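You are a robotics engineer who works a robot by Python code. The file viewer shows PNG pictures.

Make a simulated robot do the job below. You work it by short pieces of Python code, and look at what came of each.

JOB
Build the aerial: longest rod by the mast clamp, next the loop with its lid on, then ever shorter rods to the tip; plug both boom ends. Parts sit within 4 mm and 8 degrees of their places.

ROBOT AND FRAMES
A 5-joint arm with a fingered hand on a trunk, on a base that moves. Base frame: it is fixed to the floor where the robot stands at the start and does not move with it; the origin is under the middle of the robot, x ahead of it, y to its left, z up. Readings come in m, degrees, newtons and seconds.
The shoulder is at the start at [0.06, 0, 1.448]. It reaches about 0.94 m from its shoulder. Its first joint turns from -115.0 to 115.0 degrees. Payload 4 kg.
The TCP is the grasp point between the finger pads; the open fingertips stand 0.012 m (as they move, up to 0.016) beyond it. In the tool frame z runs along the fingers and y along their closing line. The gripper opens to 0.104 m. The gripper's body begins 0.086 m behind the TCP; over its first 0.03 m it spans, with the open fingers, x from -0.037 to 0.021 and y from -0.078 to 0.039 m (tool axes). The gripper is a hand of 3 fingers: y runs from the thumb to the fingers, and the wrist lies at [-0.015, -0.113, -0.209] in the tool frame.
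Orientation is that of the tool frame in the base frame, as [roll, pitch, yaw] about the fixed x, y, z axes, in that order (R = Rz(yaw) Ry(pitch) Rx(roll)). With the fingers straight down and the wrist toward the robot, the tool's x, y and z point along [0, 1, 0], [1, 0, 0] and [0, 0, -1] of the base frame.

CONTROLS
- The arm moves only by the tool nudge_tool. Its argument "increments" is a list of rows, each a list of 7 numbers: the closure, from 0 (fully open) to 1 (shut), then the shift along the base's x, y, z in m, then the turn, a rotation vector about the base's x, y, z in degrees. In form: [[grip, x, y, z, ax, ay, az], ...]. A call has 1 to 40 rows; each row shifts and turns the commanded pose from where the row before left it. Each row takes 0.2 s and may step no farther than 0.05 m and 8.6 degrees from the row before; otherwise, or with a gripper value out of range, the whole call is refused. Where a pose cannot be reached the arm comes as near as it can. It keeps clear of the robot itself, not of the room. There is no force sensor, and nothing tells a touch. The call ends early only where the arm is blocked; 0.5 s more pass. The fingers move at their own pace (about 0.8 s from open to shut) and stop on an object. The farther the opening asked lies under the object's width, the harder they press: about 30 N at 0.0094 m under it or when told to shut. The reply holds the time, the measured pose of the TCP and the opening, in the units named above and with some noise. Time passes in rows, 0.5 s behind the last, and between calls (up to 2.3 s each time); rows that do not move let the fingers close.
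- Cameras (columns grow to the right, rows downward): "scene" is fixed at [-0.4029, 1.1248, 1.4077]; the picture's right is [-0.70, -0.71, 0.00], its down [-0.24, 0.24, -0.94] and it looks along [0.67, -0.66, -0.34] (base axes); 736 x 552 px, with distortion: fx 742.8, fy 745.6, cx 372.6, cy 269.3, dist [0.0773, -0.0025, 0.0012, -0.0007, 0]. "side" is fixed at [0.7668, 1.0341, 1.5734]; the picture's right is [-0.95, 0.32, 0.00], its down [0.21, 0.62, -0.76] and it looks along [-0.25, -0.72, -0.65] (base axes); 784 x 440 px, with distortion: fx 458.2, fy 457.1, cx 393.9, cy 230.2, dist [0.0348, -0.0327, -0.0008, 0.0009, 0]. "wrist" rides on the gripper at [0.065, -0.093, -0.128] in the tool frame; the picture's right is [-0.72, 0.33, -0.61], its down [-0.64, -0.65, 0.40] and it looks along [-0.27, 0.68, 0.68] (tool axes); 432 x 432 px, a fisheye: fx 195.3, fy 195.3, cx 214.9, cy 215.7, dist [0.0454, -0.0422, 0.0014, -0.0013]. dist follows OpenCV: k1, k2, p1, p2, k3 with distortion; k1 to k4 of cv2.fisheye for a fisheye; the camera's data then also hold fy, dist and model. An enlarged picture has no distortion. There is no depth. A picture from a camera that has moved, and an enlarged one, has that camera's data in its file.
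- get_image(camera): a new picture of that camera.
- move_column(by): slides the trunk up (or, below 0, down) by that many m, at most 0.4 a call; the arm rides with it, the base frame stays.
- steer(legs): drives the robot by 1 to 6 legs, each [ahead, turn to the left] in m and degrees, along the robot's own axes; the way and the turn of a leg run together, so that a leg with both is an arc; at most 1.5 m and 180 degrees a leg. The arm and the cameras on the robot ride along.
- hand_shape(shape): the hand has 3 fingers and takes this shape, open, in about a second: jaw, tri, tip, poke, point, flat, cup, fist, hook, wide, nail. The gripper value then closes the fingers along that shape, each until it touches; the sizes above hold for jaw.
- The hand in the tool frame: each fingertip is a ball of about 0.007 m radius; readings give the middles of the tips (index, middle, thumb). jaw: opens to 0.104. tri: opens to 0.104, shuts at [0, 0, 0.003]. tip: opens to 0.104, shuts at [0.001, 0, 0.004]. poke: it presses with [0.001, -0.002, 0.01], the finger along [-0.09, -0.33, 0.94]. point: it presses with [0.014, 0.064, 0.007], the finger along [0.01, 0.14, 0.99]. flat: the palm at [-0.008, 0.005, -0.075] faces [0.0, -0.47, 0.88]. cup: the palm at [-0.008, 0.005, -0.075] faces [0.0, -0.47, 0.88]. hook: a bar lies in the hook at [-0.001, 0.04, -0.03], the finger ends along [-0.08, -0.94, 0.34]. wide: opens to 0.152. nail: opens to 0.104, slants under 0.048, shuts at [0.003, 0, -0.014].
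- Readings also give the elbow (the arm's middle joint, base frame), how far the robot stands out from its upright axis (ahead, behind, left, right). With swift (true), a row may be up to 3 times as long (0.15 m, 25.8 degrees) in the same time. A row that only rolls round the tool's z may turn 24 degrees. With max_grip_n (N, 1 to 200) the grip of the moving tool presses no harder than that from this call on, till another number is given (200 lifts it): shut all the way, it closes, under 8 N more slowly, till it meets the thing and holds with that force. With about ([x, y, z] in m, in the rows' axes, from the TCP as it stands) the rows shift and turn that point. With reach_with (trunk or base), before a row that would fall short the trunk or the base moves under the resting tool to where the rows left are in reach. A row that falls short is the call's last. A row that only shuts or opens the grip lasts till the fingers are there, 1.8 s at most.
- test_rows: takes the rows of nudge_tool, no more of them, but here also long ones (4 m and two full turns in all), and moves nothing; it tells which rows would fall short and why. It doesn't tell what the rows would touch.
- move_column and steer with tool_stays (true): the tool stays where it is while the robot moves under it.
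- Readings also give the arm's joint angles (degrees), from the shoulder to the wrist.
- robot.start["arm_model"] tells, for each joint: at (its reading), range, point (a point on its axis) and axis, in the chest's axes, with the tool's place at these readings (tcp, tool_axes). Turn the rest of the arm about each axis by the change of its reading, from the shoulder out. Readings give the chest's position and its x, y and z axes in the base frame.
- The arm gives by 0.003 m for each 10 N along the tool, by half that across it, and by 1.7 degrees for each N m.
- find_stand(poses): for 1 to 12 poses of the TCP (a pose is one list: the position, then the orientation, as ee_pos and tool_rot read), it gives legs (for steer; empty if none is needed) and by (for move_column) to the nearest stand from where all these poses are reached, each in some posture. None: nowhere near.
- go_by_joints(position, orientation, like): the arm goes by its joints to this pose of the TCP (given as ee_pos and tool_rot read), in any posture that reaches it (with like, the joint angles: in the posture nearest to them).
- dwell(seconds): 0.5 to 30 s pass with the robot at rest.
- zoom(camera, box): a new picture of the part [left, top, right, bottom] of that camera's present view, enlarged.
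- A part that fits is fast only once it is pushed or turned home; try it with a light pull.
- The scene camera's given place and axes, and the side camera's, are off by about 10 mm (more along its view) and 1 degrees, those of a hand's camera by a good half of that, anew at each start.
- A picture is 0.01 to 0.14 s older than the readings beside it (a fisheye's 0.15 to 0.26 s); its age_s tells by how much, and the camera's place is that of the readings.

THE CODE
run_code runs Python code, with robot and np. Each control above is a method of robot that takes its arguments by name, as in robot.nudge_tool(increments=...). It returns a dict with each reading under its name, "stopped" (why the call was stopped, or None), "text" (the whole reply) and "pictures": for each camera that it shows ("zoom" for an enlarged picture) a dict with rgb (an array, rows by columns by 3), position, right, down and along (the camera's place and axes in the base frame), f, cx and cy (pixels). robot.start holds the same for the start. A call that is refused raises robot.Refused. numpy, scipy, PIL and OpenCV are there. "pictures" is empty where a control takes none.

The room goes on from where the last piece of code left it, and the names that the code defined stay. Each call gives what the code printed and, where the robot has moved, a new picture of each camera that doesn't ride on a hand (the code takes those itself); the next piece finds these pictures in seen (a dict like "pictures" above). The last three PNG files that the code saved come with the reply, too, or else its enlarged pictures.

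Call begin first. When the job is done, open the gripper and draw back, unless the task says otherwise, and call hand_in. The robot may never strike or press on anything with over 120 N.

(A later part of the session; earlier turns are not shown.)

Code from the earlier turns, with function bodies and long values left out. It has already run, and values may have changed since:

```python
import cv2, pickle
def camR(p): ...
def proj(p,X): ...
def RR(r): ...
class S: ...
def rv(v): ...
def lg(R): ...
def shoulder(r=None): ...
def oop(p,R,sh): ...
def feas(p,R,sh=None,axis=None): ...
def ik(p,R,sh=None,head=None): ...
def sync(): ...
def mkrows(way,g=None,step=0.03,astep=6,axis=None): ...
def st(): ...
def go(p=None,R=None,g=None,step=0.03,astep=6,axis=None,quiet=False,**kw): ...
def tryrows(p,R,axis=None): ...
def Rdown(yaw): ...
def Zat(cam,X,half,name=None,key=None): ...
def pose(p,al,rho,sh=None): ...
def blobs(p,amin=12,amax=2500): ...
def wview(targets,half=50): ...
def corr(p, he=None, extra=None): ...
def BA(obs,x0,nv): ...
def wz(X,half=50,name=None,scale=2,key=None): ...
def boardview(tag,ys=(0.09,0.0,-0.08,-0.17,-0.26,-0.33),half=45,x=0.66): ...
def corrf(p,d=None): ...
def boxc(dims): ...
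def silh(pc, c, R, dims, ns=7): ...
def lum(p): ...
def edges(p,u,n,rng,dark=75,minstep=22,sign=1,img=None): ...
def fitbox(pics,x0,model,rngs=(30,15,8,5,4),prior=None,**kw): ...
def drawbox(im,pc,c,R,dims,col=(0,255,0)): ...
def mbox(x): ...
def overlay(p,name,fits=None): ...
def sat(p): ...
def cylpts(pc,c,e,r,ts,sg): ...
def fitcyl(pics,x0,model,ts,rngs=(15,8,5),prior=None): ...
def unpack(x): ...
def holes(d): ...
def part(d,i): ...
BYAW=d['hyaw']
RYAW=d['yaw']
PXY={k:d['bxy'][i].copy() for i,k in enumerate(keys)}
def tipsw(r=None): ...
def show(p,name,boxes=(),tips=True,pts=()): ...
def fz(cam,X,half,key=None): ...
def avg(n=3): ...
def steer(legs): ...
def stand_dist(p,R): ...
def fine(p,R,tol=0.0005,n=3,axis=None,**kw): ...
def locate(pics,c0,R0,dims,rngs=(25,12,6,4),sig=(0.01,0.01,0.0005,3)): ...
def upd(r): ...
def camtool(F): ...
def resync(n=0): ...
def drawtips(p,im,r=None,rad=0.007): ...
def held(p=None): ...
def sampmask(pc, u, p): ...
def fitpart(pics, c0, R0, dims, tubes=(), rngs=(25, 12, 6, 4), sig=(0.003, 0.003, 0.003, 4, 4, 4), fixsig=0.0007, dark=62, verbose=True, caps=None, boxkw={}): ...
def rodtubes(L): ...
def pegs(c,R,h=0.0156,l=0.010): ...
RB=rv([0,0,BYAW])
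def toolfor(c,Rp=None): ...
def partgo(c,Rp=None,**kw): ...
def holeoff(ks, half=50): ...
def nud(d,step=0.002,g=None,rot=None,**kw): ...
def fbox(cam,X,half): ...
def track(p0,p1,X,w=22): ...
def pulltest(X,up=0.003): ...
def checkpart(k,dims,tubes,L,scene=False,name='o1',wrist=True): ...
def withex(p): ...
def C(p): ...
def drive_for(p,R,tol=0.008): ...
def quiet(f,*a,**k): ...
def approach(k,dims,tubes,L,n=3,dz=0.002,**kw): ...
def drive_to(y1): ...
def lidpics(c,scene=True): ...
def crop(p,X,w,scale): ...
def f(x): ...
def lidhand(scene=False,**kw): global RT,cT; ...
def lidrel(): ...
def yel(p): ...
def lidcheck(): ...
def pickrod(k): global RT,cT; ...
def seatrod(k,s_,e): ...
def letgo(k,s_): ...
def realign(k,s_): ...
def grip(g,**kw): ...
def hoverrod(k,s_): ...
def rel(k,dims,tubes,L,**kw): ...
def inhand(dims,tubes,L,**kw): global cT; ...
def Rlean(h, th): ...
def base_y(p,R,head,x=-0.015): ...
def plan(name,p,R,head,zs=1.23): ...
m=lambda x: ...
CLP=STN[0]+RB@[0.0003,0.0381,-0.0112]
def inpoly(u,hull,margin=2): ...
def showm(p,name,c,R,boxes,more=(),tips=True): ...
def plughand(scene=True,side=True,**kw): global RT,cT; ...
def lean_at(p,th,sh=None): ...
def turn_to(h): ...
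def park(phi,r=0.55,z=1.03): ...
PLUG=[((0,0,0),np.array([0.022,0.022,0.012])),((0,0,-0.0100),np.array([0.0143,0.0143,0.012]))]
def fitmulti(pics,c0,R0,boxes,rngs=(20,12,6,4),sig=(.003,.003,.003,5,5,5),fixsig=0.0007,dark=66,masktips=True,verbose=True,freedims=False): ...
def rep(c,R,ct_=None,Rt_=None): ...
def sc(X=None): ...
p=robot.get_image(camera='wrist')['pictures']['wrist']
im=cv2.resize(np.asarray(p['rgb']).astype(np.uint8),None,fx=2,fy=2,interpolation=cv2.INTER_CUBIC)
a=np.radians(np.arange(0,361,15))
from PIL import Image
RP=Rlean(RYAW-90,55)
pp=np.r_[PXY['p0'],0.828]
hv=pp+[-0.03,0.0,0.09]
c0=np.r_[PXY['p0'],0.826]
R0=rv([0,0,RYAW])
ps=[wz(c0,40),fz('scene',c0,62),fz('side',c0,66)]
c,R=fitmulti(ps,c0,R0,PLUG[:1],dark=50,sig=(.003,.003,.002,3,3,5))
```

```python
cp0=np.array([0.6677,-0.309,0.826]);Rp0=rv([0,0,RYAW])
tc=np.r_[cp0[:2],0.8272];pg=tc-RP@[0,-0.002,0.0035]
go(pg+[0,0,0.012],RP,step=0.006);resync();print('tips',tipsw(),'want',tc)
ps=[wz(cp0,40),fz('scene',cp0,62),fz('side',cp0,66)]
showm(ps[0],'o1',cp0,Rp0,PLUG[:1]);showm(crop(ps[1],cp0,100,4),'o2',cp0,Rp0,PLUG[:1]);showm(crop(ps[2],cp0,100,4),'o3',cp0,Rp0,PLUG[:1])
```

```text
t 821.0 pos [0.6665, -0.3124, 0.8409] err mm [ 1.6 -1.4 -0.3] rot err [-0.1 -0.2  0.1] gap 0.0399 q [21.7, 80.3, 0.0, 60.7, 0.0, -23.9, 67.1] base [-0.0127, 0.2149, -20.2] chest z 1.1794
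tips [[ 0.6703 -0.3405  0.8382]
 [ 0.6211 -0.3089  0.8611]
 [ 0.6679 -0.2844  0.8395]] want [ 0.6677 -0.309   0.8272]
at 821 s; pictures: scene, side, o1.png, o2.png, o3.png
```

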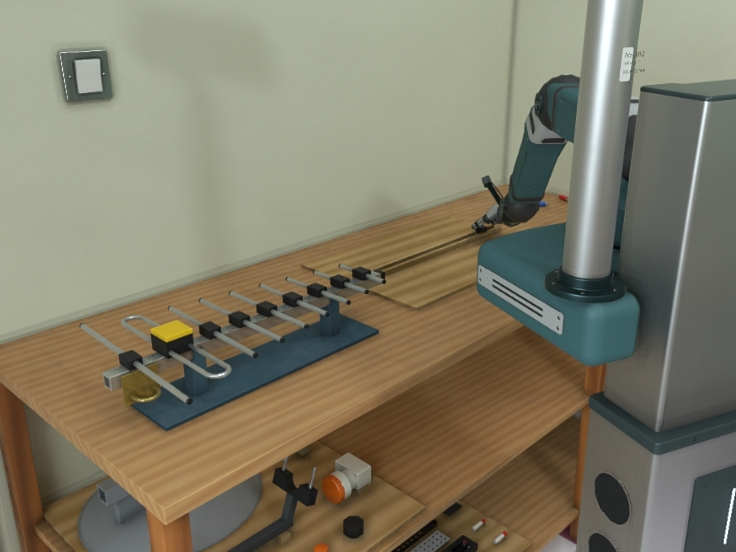

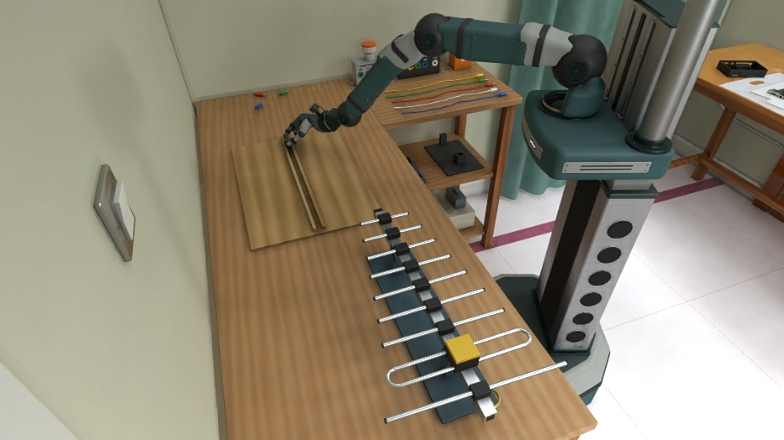

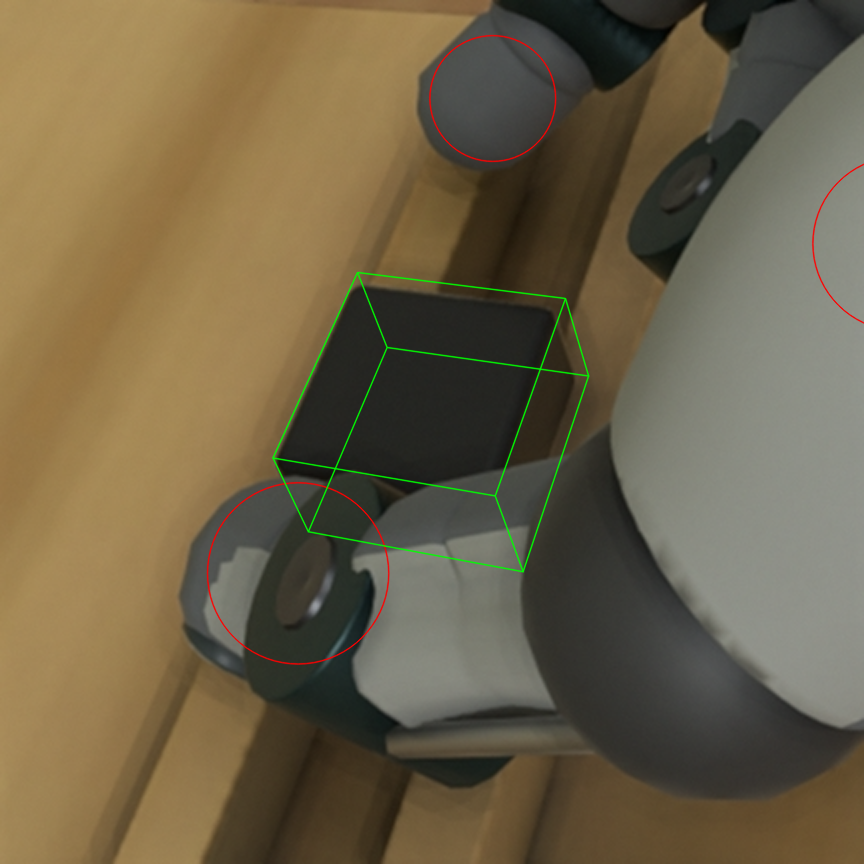

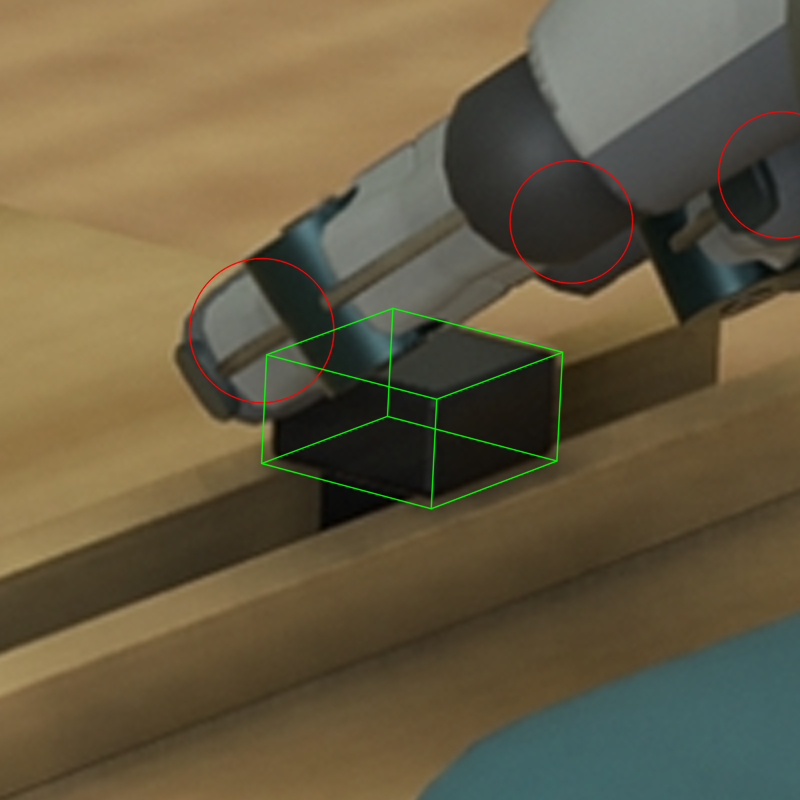

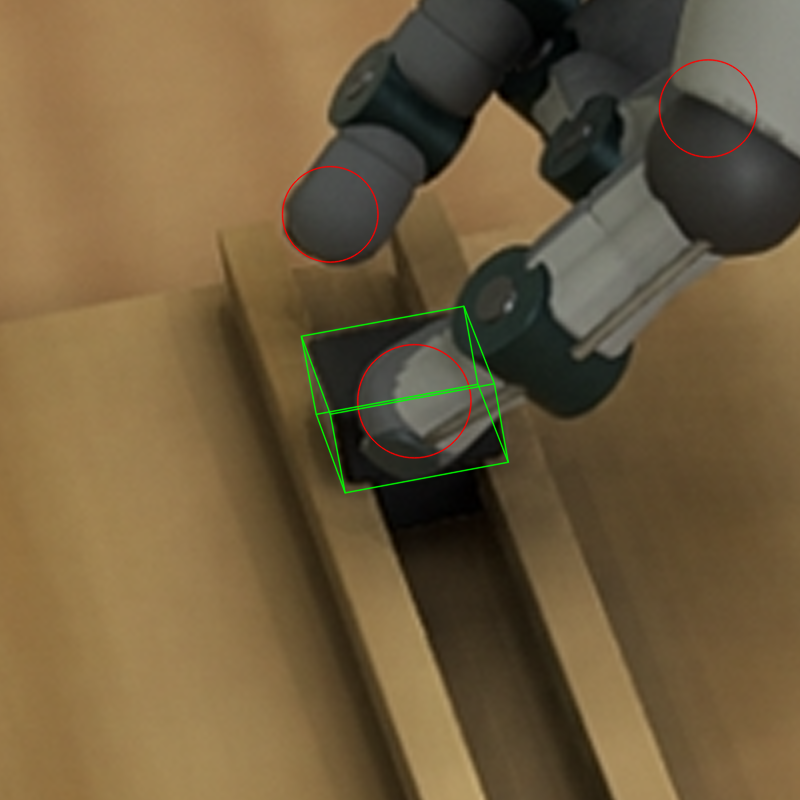

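```python
nud(pg-S.m+[0,0,0.0003],step=0.003);resync();print('tips',tipsw(),'want',tc,S.m-pg)
grip(0.72);resync();print('tips',tipsw(),S.r['finger_gap'])
ps=[wz(cp0,40),fz('scene',cp0,62),fz('side',cp0,66)]
showm(ps[0],'o1',cp0,Rp0,PLUG[:1]);showm(crop(ps[1],cp0,100,4),'o2',cp0,Rp0,PLUG[:1]);showm(crop(ps[2],cp0,100,4),'o3',cp0,Rp0,PLUG[:1])
```

```text
tips [[ 0.6695 -0.3386  0.8268]
 [ 0.6203 -0.3072  0.8497]
 [ 0.6671 -0.2826  0.8282]] want [ 0.6677 -0.309   0.8272] [0.0008 0.0005 0.0007]
tips [[ 0.6692 -0.3324  0.8288]
 [ 0.6225 -0.3072  0.8503]
 [ 0.6679 -0.2875  0.8277]] 0.027
at 825 s; pictures: scene, side, o1.png, o2.png, o3.png
```

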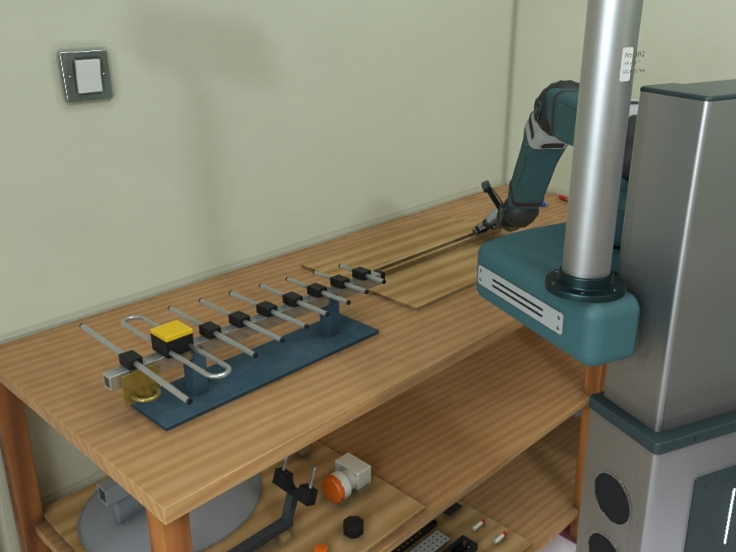

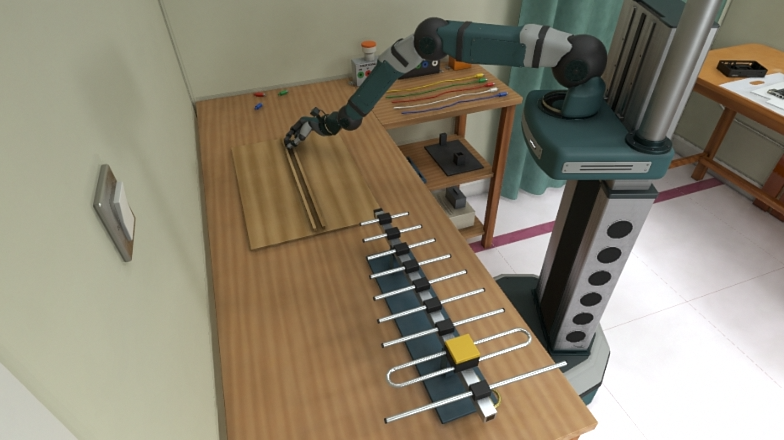

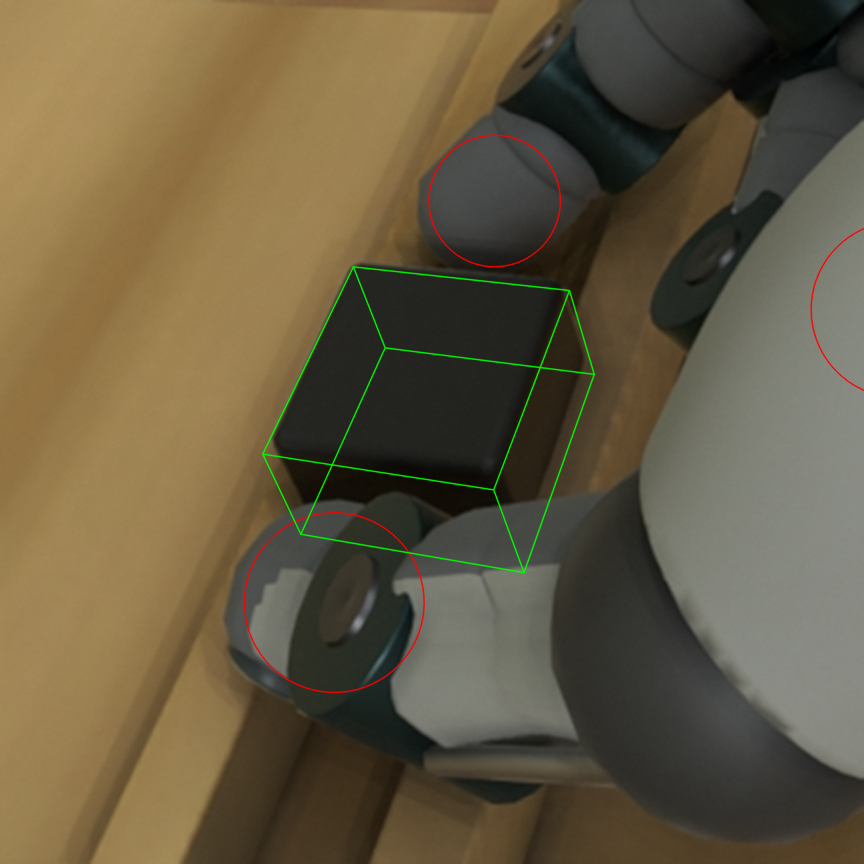

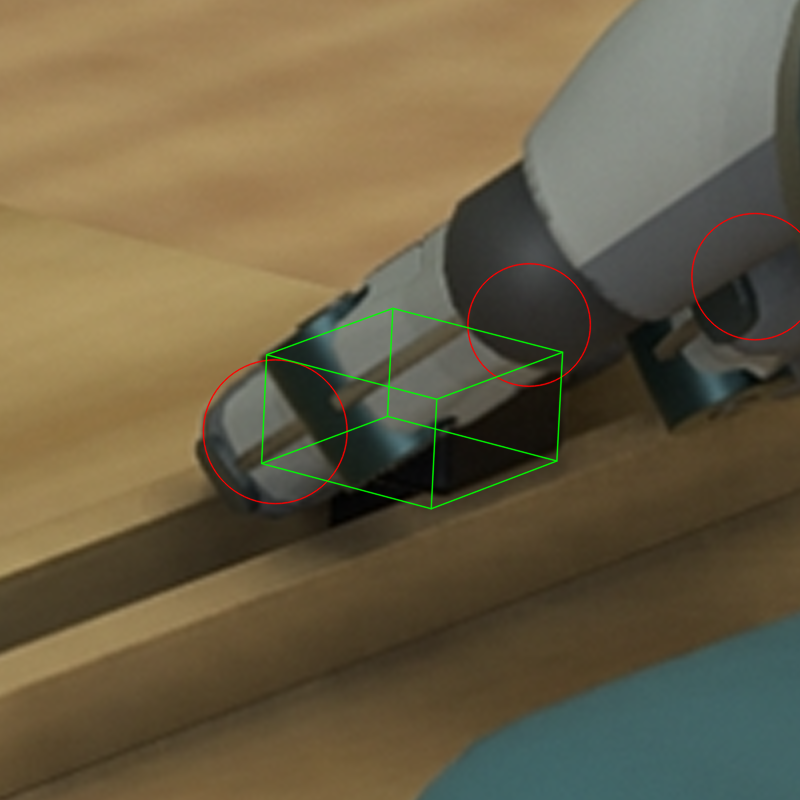

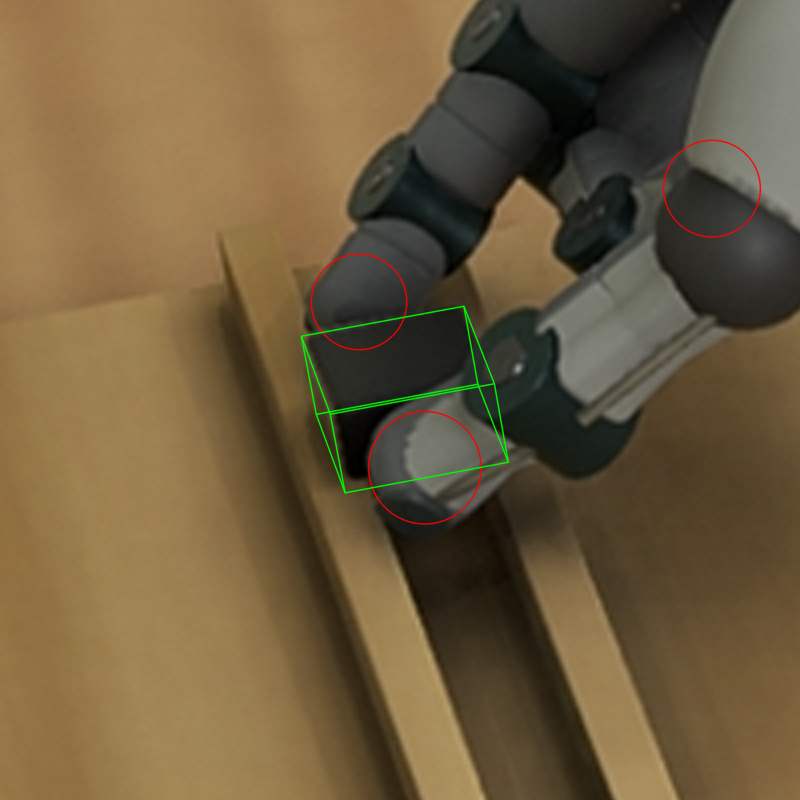

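```python
nud([-0.0005,-0.0008,-0.001],step=0.002)
grip(1.0,max_grip_n=7);grip(1.0,max_grip_n=14);resync();print('tips',tipsw(),S.r['finger_gap'],S.r['fingertips'])
w0=wz(cp0,36);pt,Rt=camtool(w0)
c,R=fitmulti([w0,fz('side',cp0,66)],cp0+[0,-0.0015,0],Rp0,PLUG[:1],dark=50,sig=(.001,.003,.001,3,3,5));print(c,lg(R))
cT=Rt.T@(c-pt);RT=Rt.T@R;print(cT)
nud([0,0,0.012],step=0.003);nud([0,0,0.02],step=0.005)
c,R=plughand(dark=55);print(c,lg(R))
```

```text
tips [[ 0.6682 -0.3258  0.8264]
 [ 0.6126 -0.3089  0.8555]
 [ 0.667  -0.296   0.8269]] 0.0148 [[-0.0001, 0.0147, 0.0042], [-0.0079, -0.0029, -0.0578], [-0.0001, -0.0151, 0.0033]]
fit d mm [-0.8 -0.4 -0.4] deg [-0.2  1.6  1.5] sd [0.3  0.37 0.5  1.62 1.92 1.18] cams [-0.4 -0.3  0.6 -0.  -0.   0. ] n 41 med 0.13 
[ 0.6669 -0.3109  0.8256] [-0.1895  1.5726  2.4778]
[-0.0005  0.0001  0.0053]
fit d mm [-0.6  0.7  0.9] deg [ 0.8 -1.3  1.1] sd [0.38 0.48 0.61 1.66 1.57 1.13] cams [ 0.5 -0.3  0.6  0.6  0.   1.1] n 52 med 0.26 
cT [-0.1 -0.6  4.3] stub dir [-0.01   0.017 -1.   ] gap 0.0148
[ 0.6657 -0.3104  0.8558] [0.9837 0.5705 3.5296]
at 831 s; pictures: scene, side, o1.png, o2.png, o3.png
```

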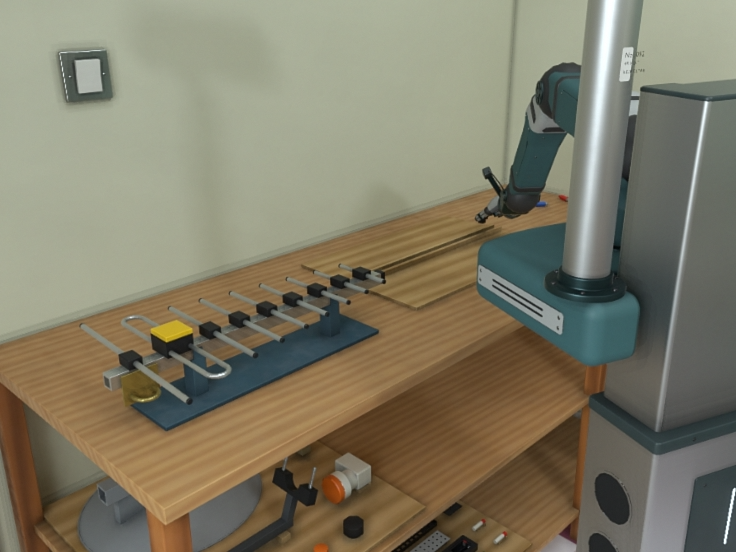

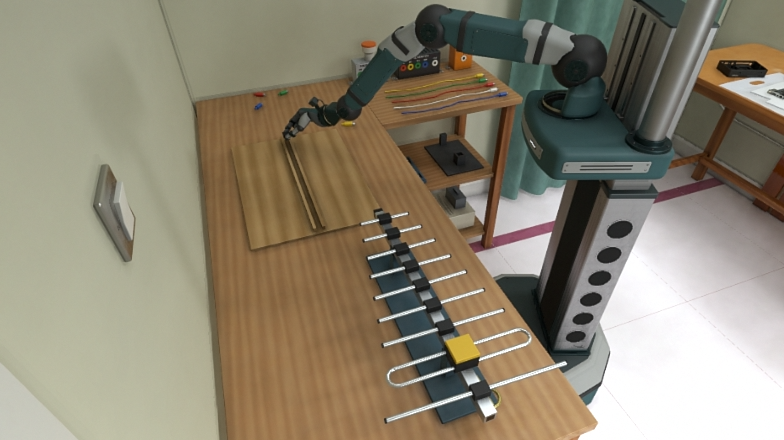

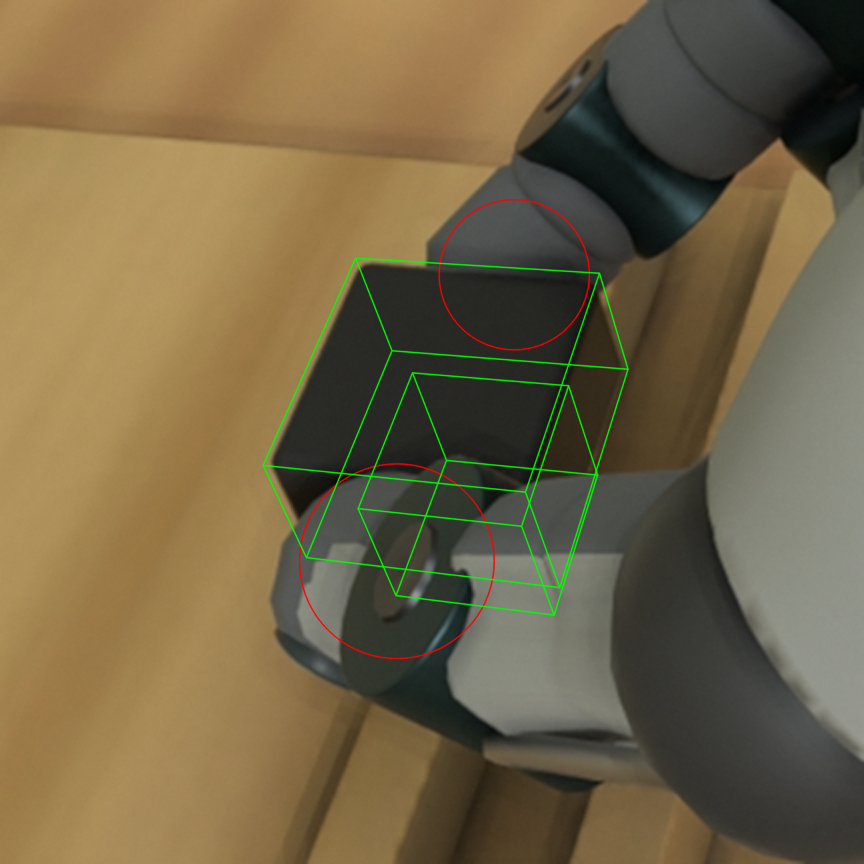

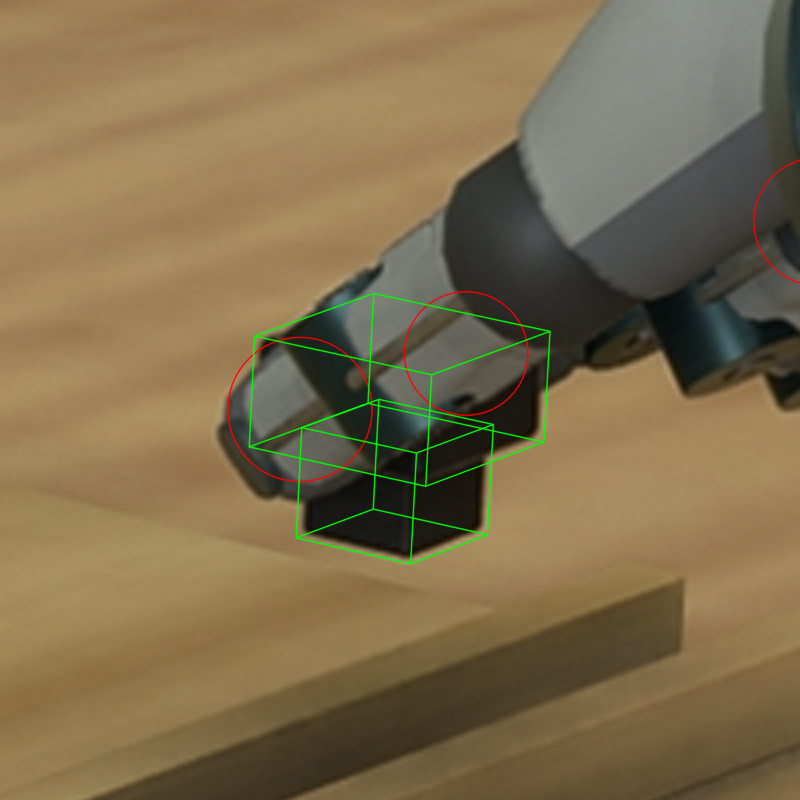

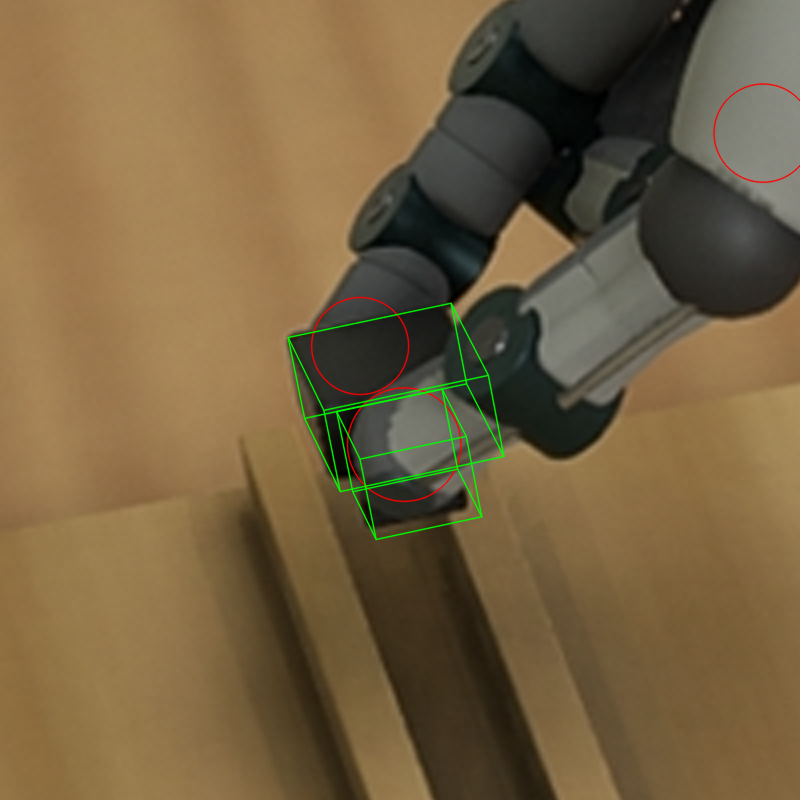

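```python
go(S.p+[-0.03,0,0.12],step=0.025,quiet=True);resync()
for phi in (-38,-5,28):
    park(phi,z=1.05)
print(S.r['finger_gap'],S.r['fingertips'])
turn_to(-89)
print(S.r['finger_gap'],S.r['fingertips'])
c,R=plughand(dark=55,scene=False,side=False,sig=(.001,.001,.001,3,3,3));print(c,lg(R))
```

```text
0.0148 [[-0.0001, 0.0147, 0.0042], [-0.0079, -0.0029, -0.0578], [-0.0001, -0.0151, 0.0033]]
base [-0.0173, 0.2135, -89.0] tcp [ 0.403  -0.2028  1.0493]
0.0147 [[0.0004, 0.015, 0.0041], [-0.0079, -0.0029, -0.0578], [-0.0001, -0.0151, 0.0033]]
fit d mm [ 0.5 -0.3 -0. ] deg [ 0.5  0.5 -1. ] sd [0.19 0.58 0.74 1.61 1.31 1.13] cams [-0. -0. -0. -0. -0.  0.] n 34 med 0.03 
cT [ 0.  -0.   4.3] stub dir [-0.576 -0.589 -0.567] gap 0.0147
[ 0.4028 -0.2032  1.0445] [-20.4271  53.2803  45.3585]
at 848 s; pictures: scene, side, o1.png
```

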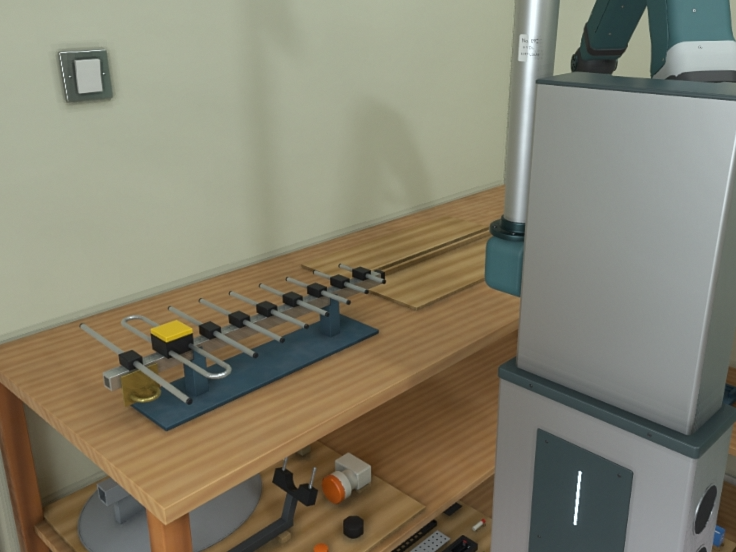

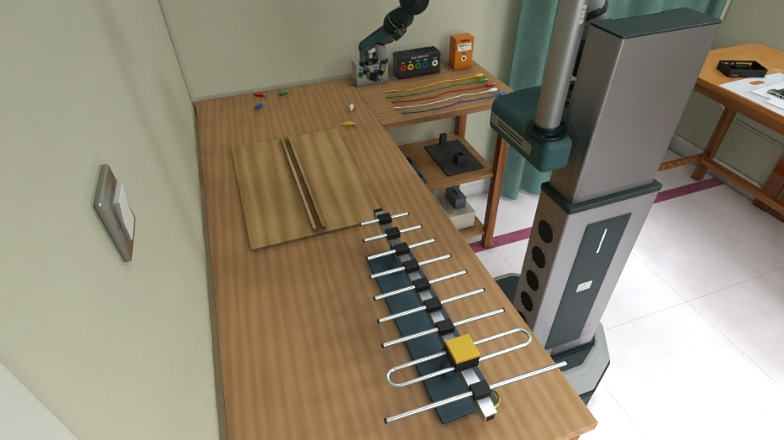

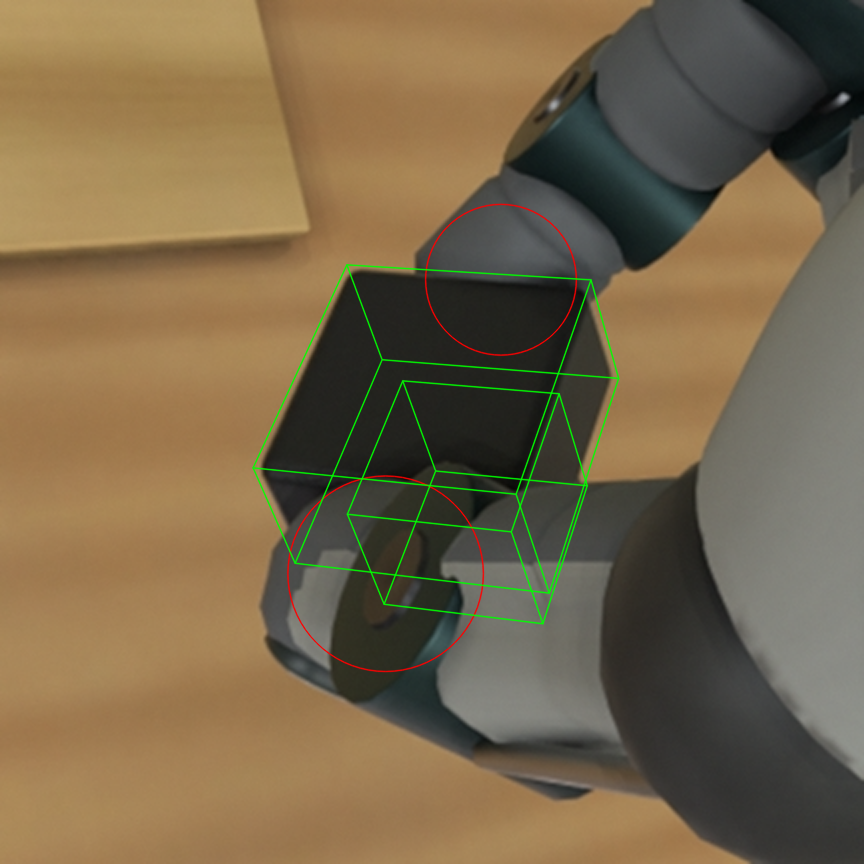

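```python
cclp=CLP+RB@[0,0.006,0]
R2=Rlean(BYAW,-35);cands=[RB@rv([-90,0,0])@rv([0,0,90*k]) for k in range(4)]
RCLP=min(cands,key=lambda Q:np.linalg.norm(lg(R2@RT@Q.T)));print(lg(R2@RT@RCLP.T),RCLP)
pi_,Ri_=toolfor(cclp,RCLP);print(base_y(pi_,Ri_,-89,-0.03))
ENDC=[((0,-0.02,0),(0.022,0.04,0.022)),((0,-0.005,0),(0.015,0.01,0.015))]
S.fitx=S.fitx*0
CL0=[fz('scene',CLP,62),fz('side',CLP,66)]
showm(crop(CL0[0],CLP,100,4),'o2',CLP,RB,ENDC);showm(crop(CL0[1],CLP,100,4),'o3',CLP,RB,ENDC)
drive_to(0.75)
print(S.r['finger_gap'])
```

```text
[-0.2926  2.8803 -1.9992] [[ 0.     -0.9998 -0.0181]
 [ 0.     -0.0181  0.9998]
 [-1.     -0.      0.    ]]
(np.float64(1.1781260566770118), array([-0.029 ,  1.1181]))
base [-0.0223, 0.7598, -89.3] tcp [0.3943 0.3399 1.0505]
0.0147
at 852 s; pictures: scene, side, o2.png, o3.png
```

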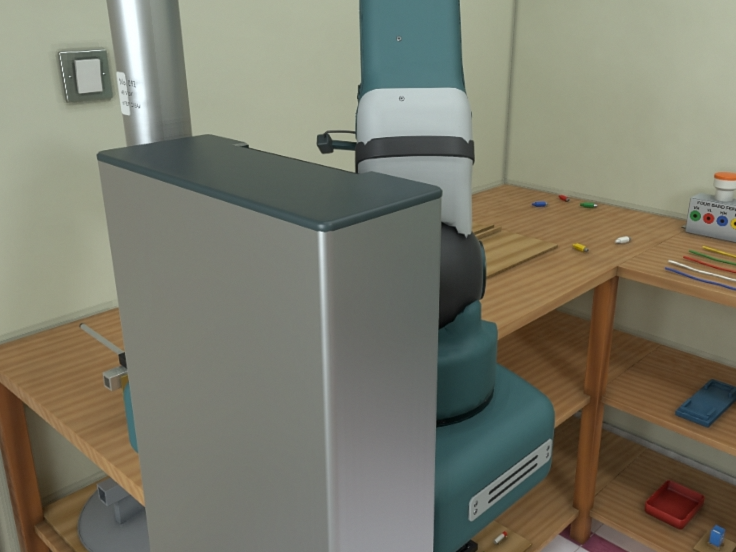

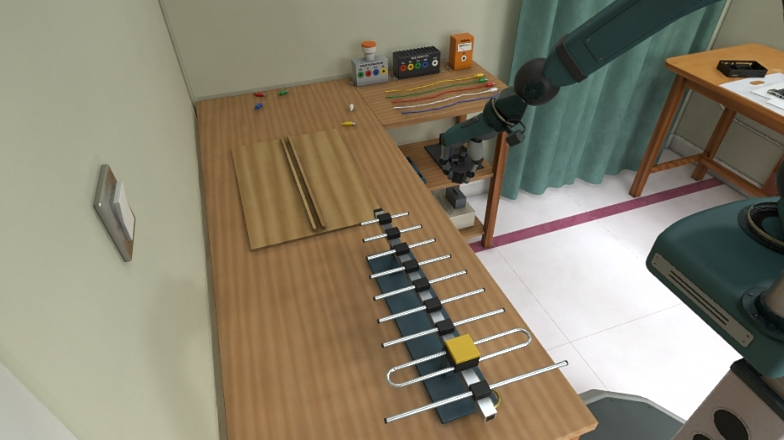

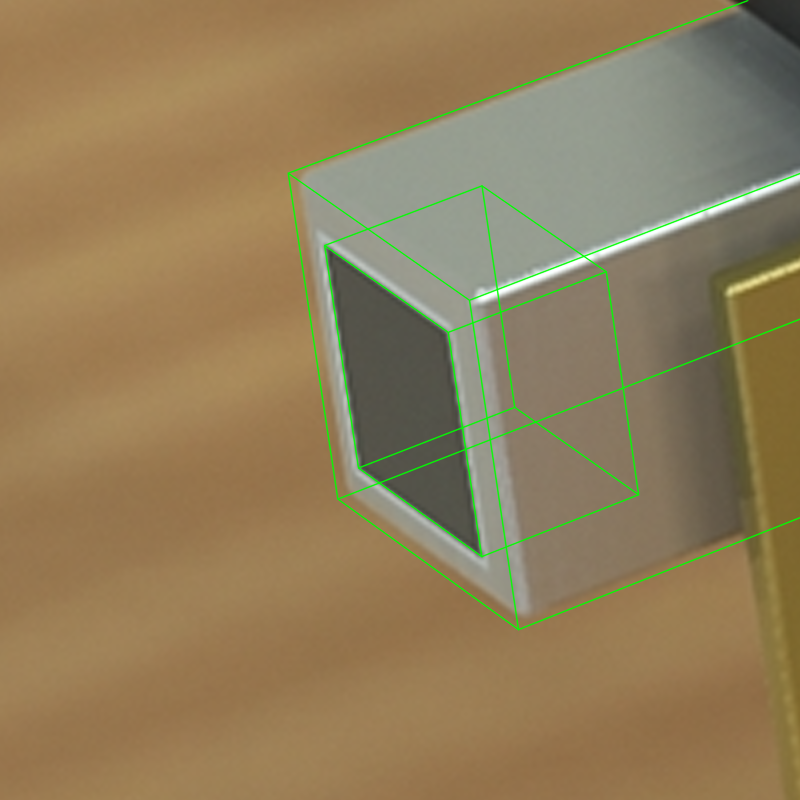

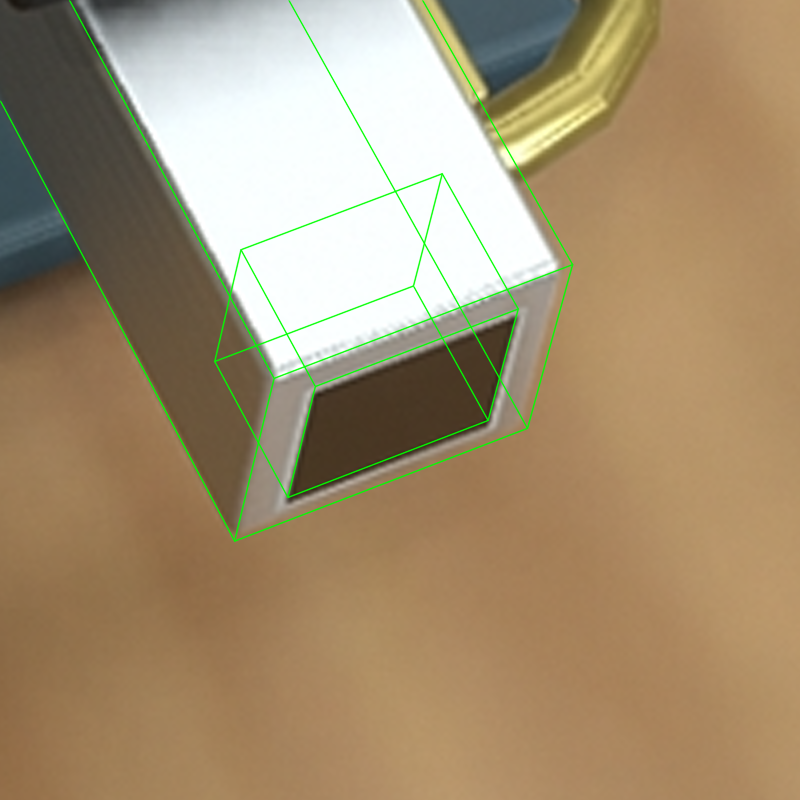

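```python
drive_to(1.19)
print(S.r['finger_gap'],S.r['joint angles'])
pi_,Ri_=toolfor(cclp,RCLP);print(lg(feas(pi_,Ri_,S.sh)@Ri_.T),ik(pi_,feas(pi_,Ri_,S.sh)))
print(tryrows(pi_+[0,0.05,0.11],Ri_))
```

```text
base [-0.0276, 1.1825, -89.5] tcp [0.3855 0.7605 1.0509]
0.0147 [-46.7, 21.0, 0.0, 113.9, 0.0, 7.7, -0.2]
[-0.1802  0.1182 -0.2481] (array([-56.4,  53.1,  98.9, -23.3, -47.2]), 0.0, 0.508)
every row is in reach
fingertips at the last pose, as now bent (base frame): [[0.526, 0.799, 0.991], [0.503, 0.824, 1.046], [0.496, 0.797, 0.99]]
at 855 s; pictures: scene, side
```

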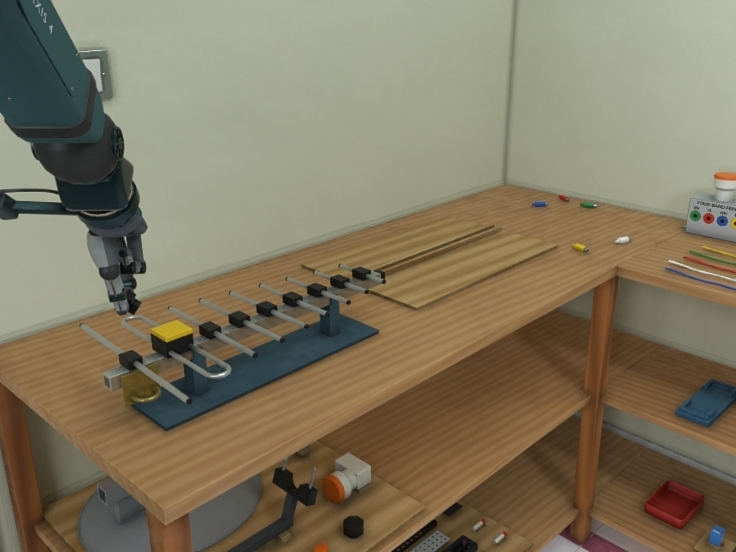

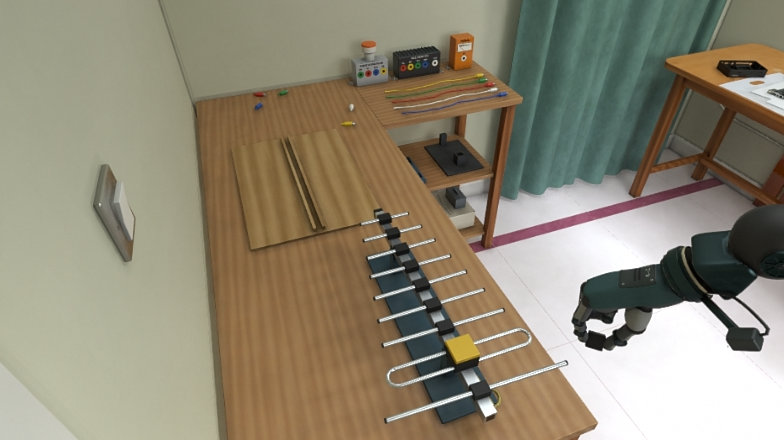

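```python
go(pi_+[0,0.05,0.11],Ri_,quiet=True);resync()
partgo(cclp+RB@[0,0.040,0],RCLP,step=0.015)
c,R=plughand(dark=55);rep(c,R,cclp,RCLP)
```

```text
t 860.5 pos [0.5117, 0.7908, 0.8838] err mm [-1.4 -0.6 -0.7] rot err [ 0.1  0.2 -0.1] gap 0.0147 q [-59.2, 51.0, 0.0, 103.8, 0.0, -26.1, -45.3] base [-0.0276, 1.1824, -89.5] chest z 1.1804
fit d mm [ 0.2 -0.3 -0.2] deg [-0.5 -0.2  0.4] sd [0.44 0.45 0.31 0.94 0.92 1.21] cams [-0.3 -0.1  0.1 -0.3 -0.4 -0.2] n 53 med 0.08 
cT [-0.2  0.2  4.7] stub dir [ 0.05  -0.999 -0.011] gap 0.0147
head [-0.2 39.9 -1.1] stub tip [ 0.3 39.9 -1.2] rot [ 0.6 -0.7  1.8]
at 861 s; pictures: scene, side, o1.png, o2.png, o3.png
```

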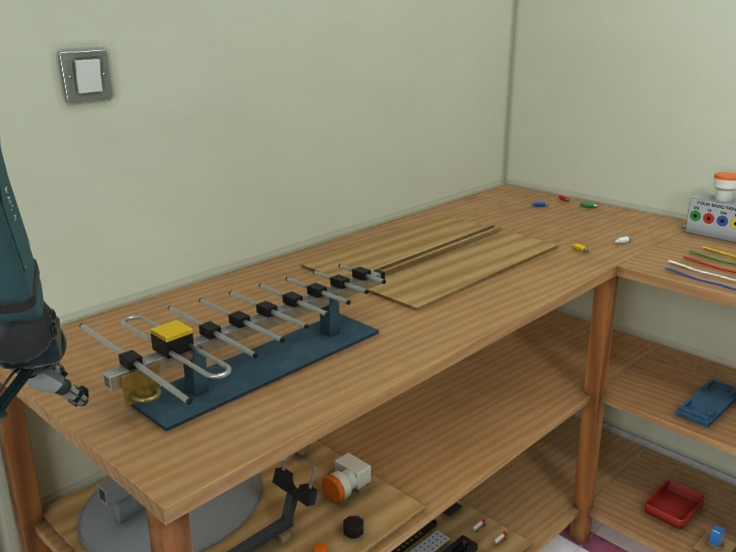

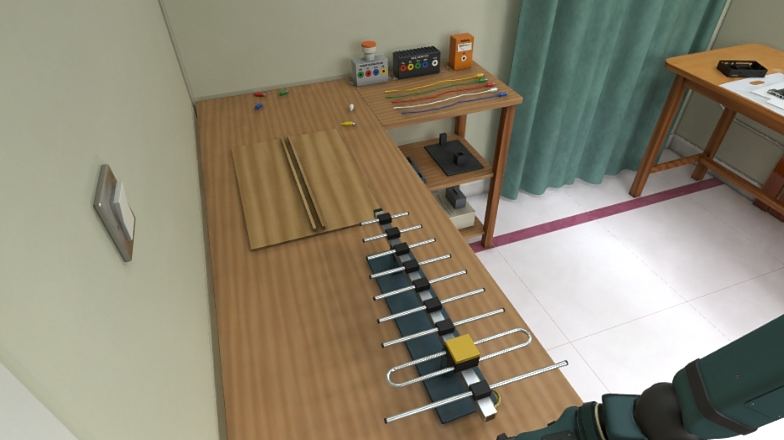

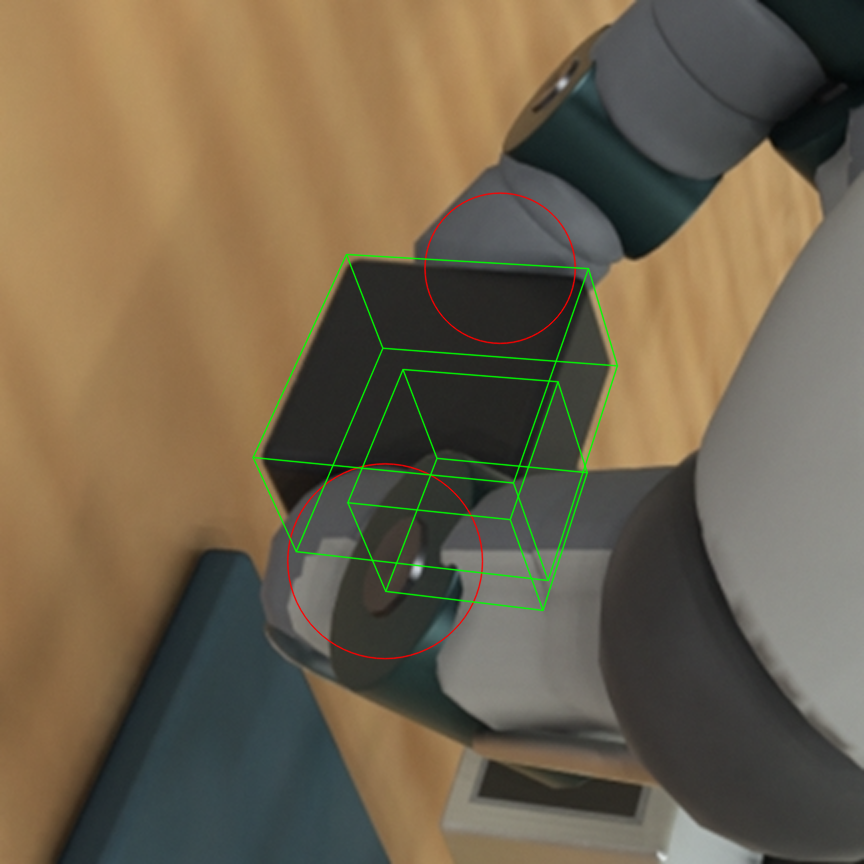

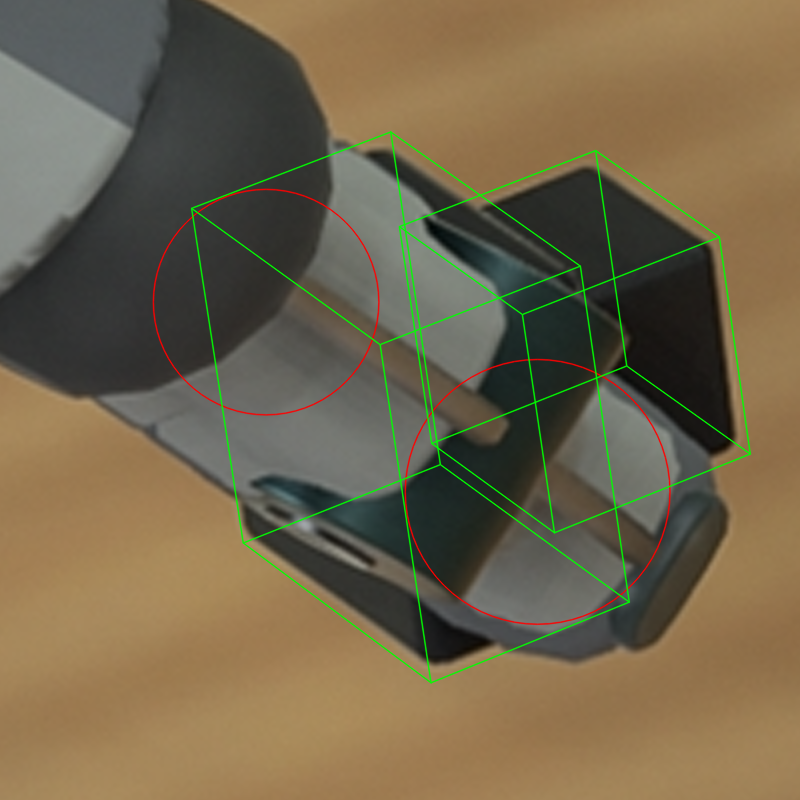

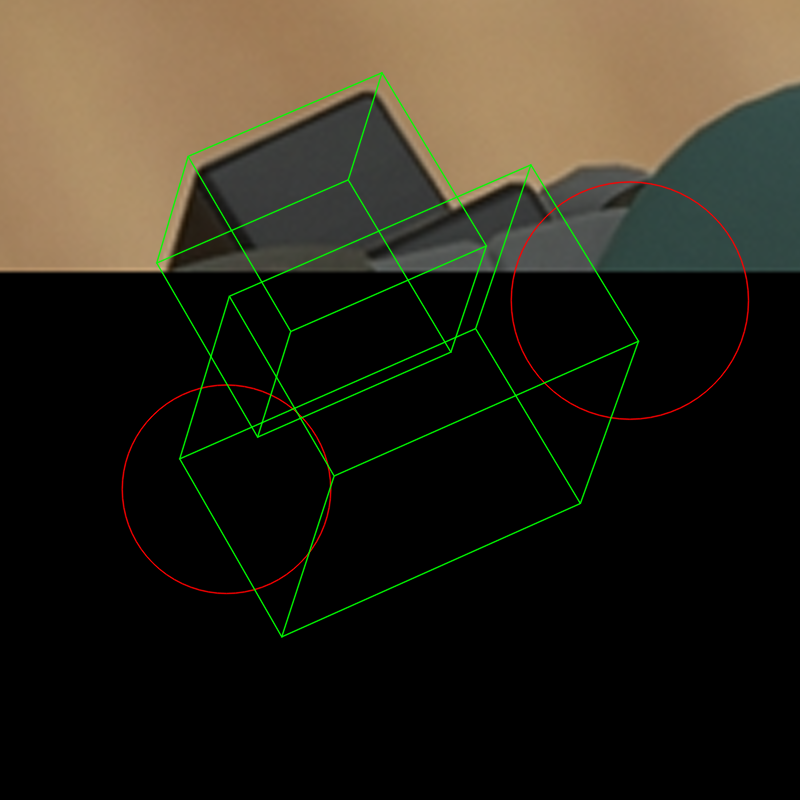

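```python
partgo(cclp+RB@[0,0.018,0],RCLP,step=0.005)
c,R=plughand(dark=55,fixsig=0.0003);rep(c,R,cclp,RCLP)
cf=c+0.5*(S.fitx[6:9]+S.fitx[9:12]);d=RB.T@(cclp-cf);nud(RB@[d[0],-0.004,d[2]],step=0.002)
c,R=plughand(dark=55,fixsig=0.0003,rngs=(10,6,4));rep(c,R,cclp,RCLP)
```

```text
t 862.4 pos [0.5146, 0.7682, 0.8853] err mm [ 1.3 -1.6  0.7] rot err [-0.  -0.3 -0.1] gap 0.0147 q [-57.6, 51.9, 0.0, 101.0, 0.0, -24.1, -45.7] base [-0.0276, 1.1824, -89.5] chest z 1.1804
fit d mm [-0.1  0.8  0.4] deg [ 2.2  1.9 -0.4] sd [0.31 0.31 0.22 1.27 1.04 1.35] cams [ 0.1  0.1 -0.1 -0.3  0.1 -0.5] n 52 med 0.25 
cT [0.3 0.1 3.9] stub dir [ 0.017 -0.999 -0.045] gap 0.0145
head [ 0.9 18.3  2. ] stub tip [ 0.9 18.3  1.3] rot [ 2.6  1.3 -0. ]
fit d mm [ 1.8 -1.9 -1.2] deg [-2.4 -1.4  0.7] sd [0.48 0.53 0.35 1.03 0.99 1.34] cams [ 0.  -0.   0.   0.1 -0.1  0.2] n 51 med 0.13 
cT [-0.6  1.7  6.1] stub dir [ 0.031 -1.     0.001] gap 0.0145
head [ 2.4 13.6 -2.9] stub tip [ 2.6 13.6 -2.9] rot [-0.1  0.3  0.7]
at 864 s; pictures: scene, side, o1.png, o2.png, o3.png
```

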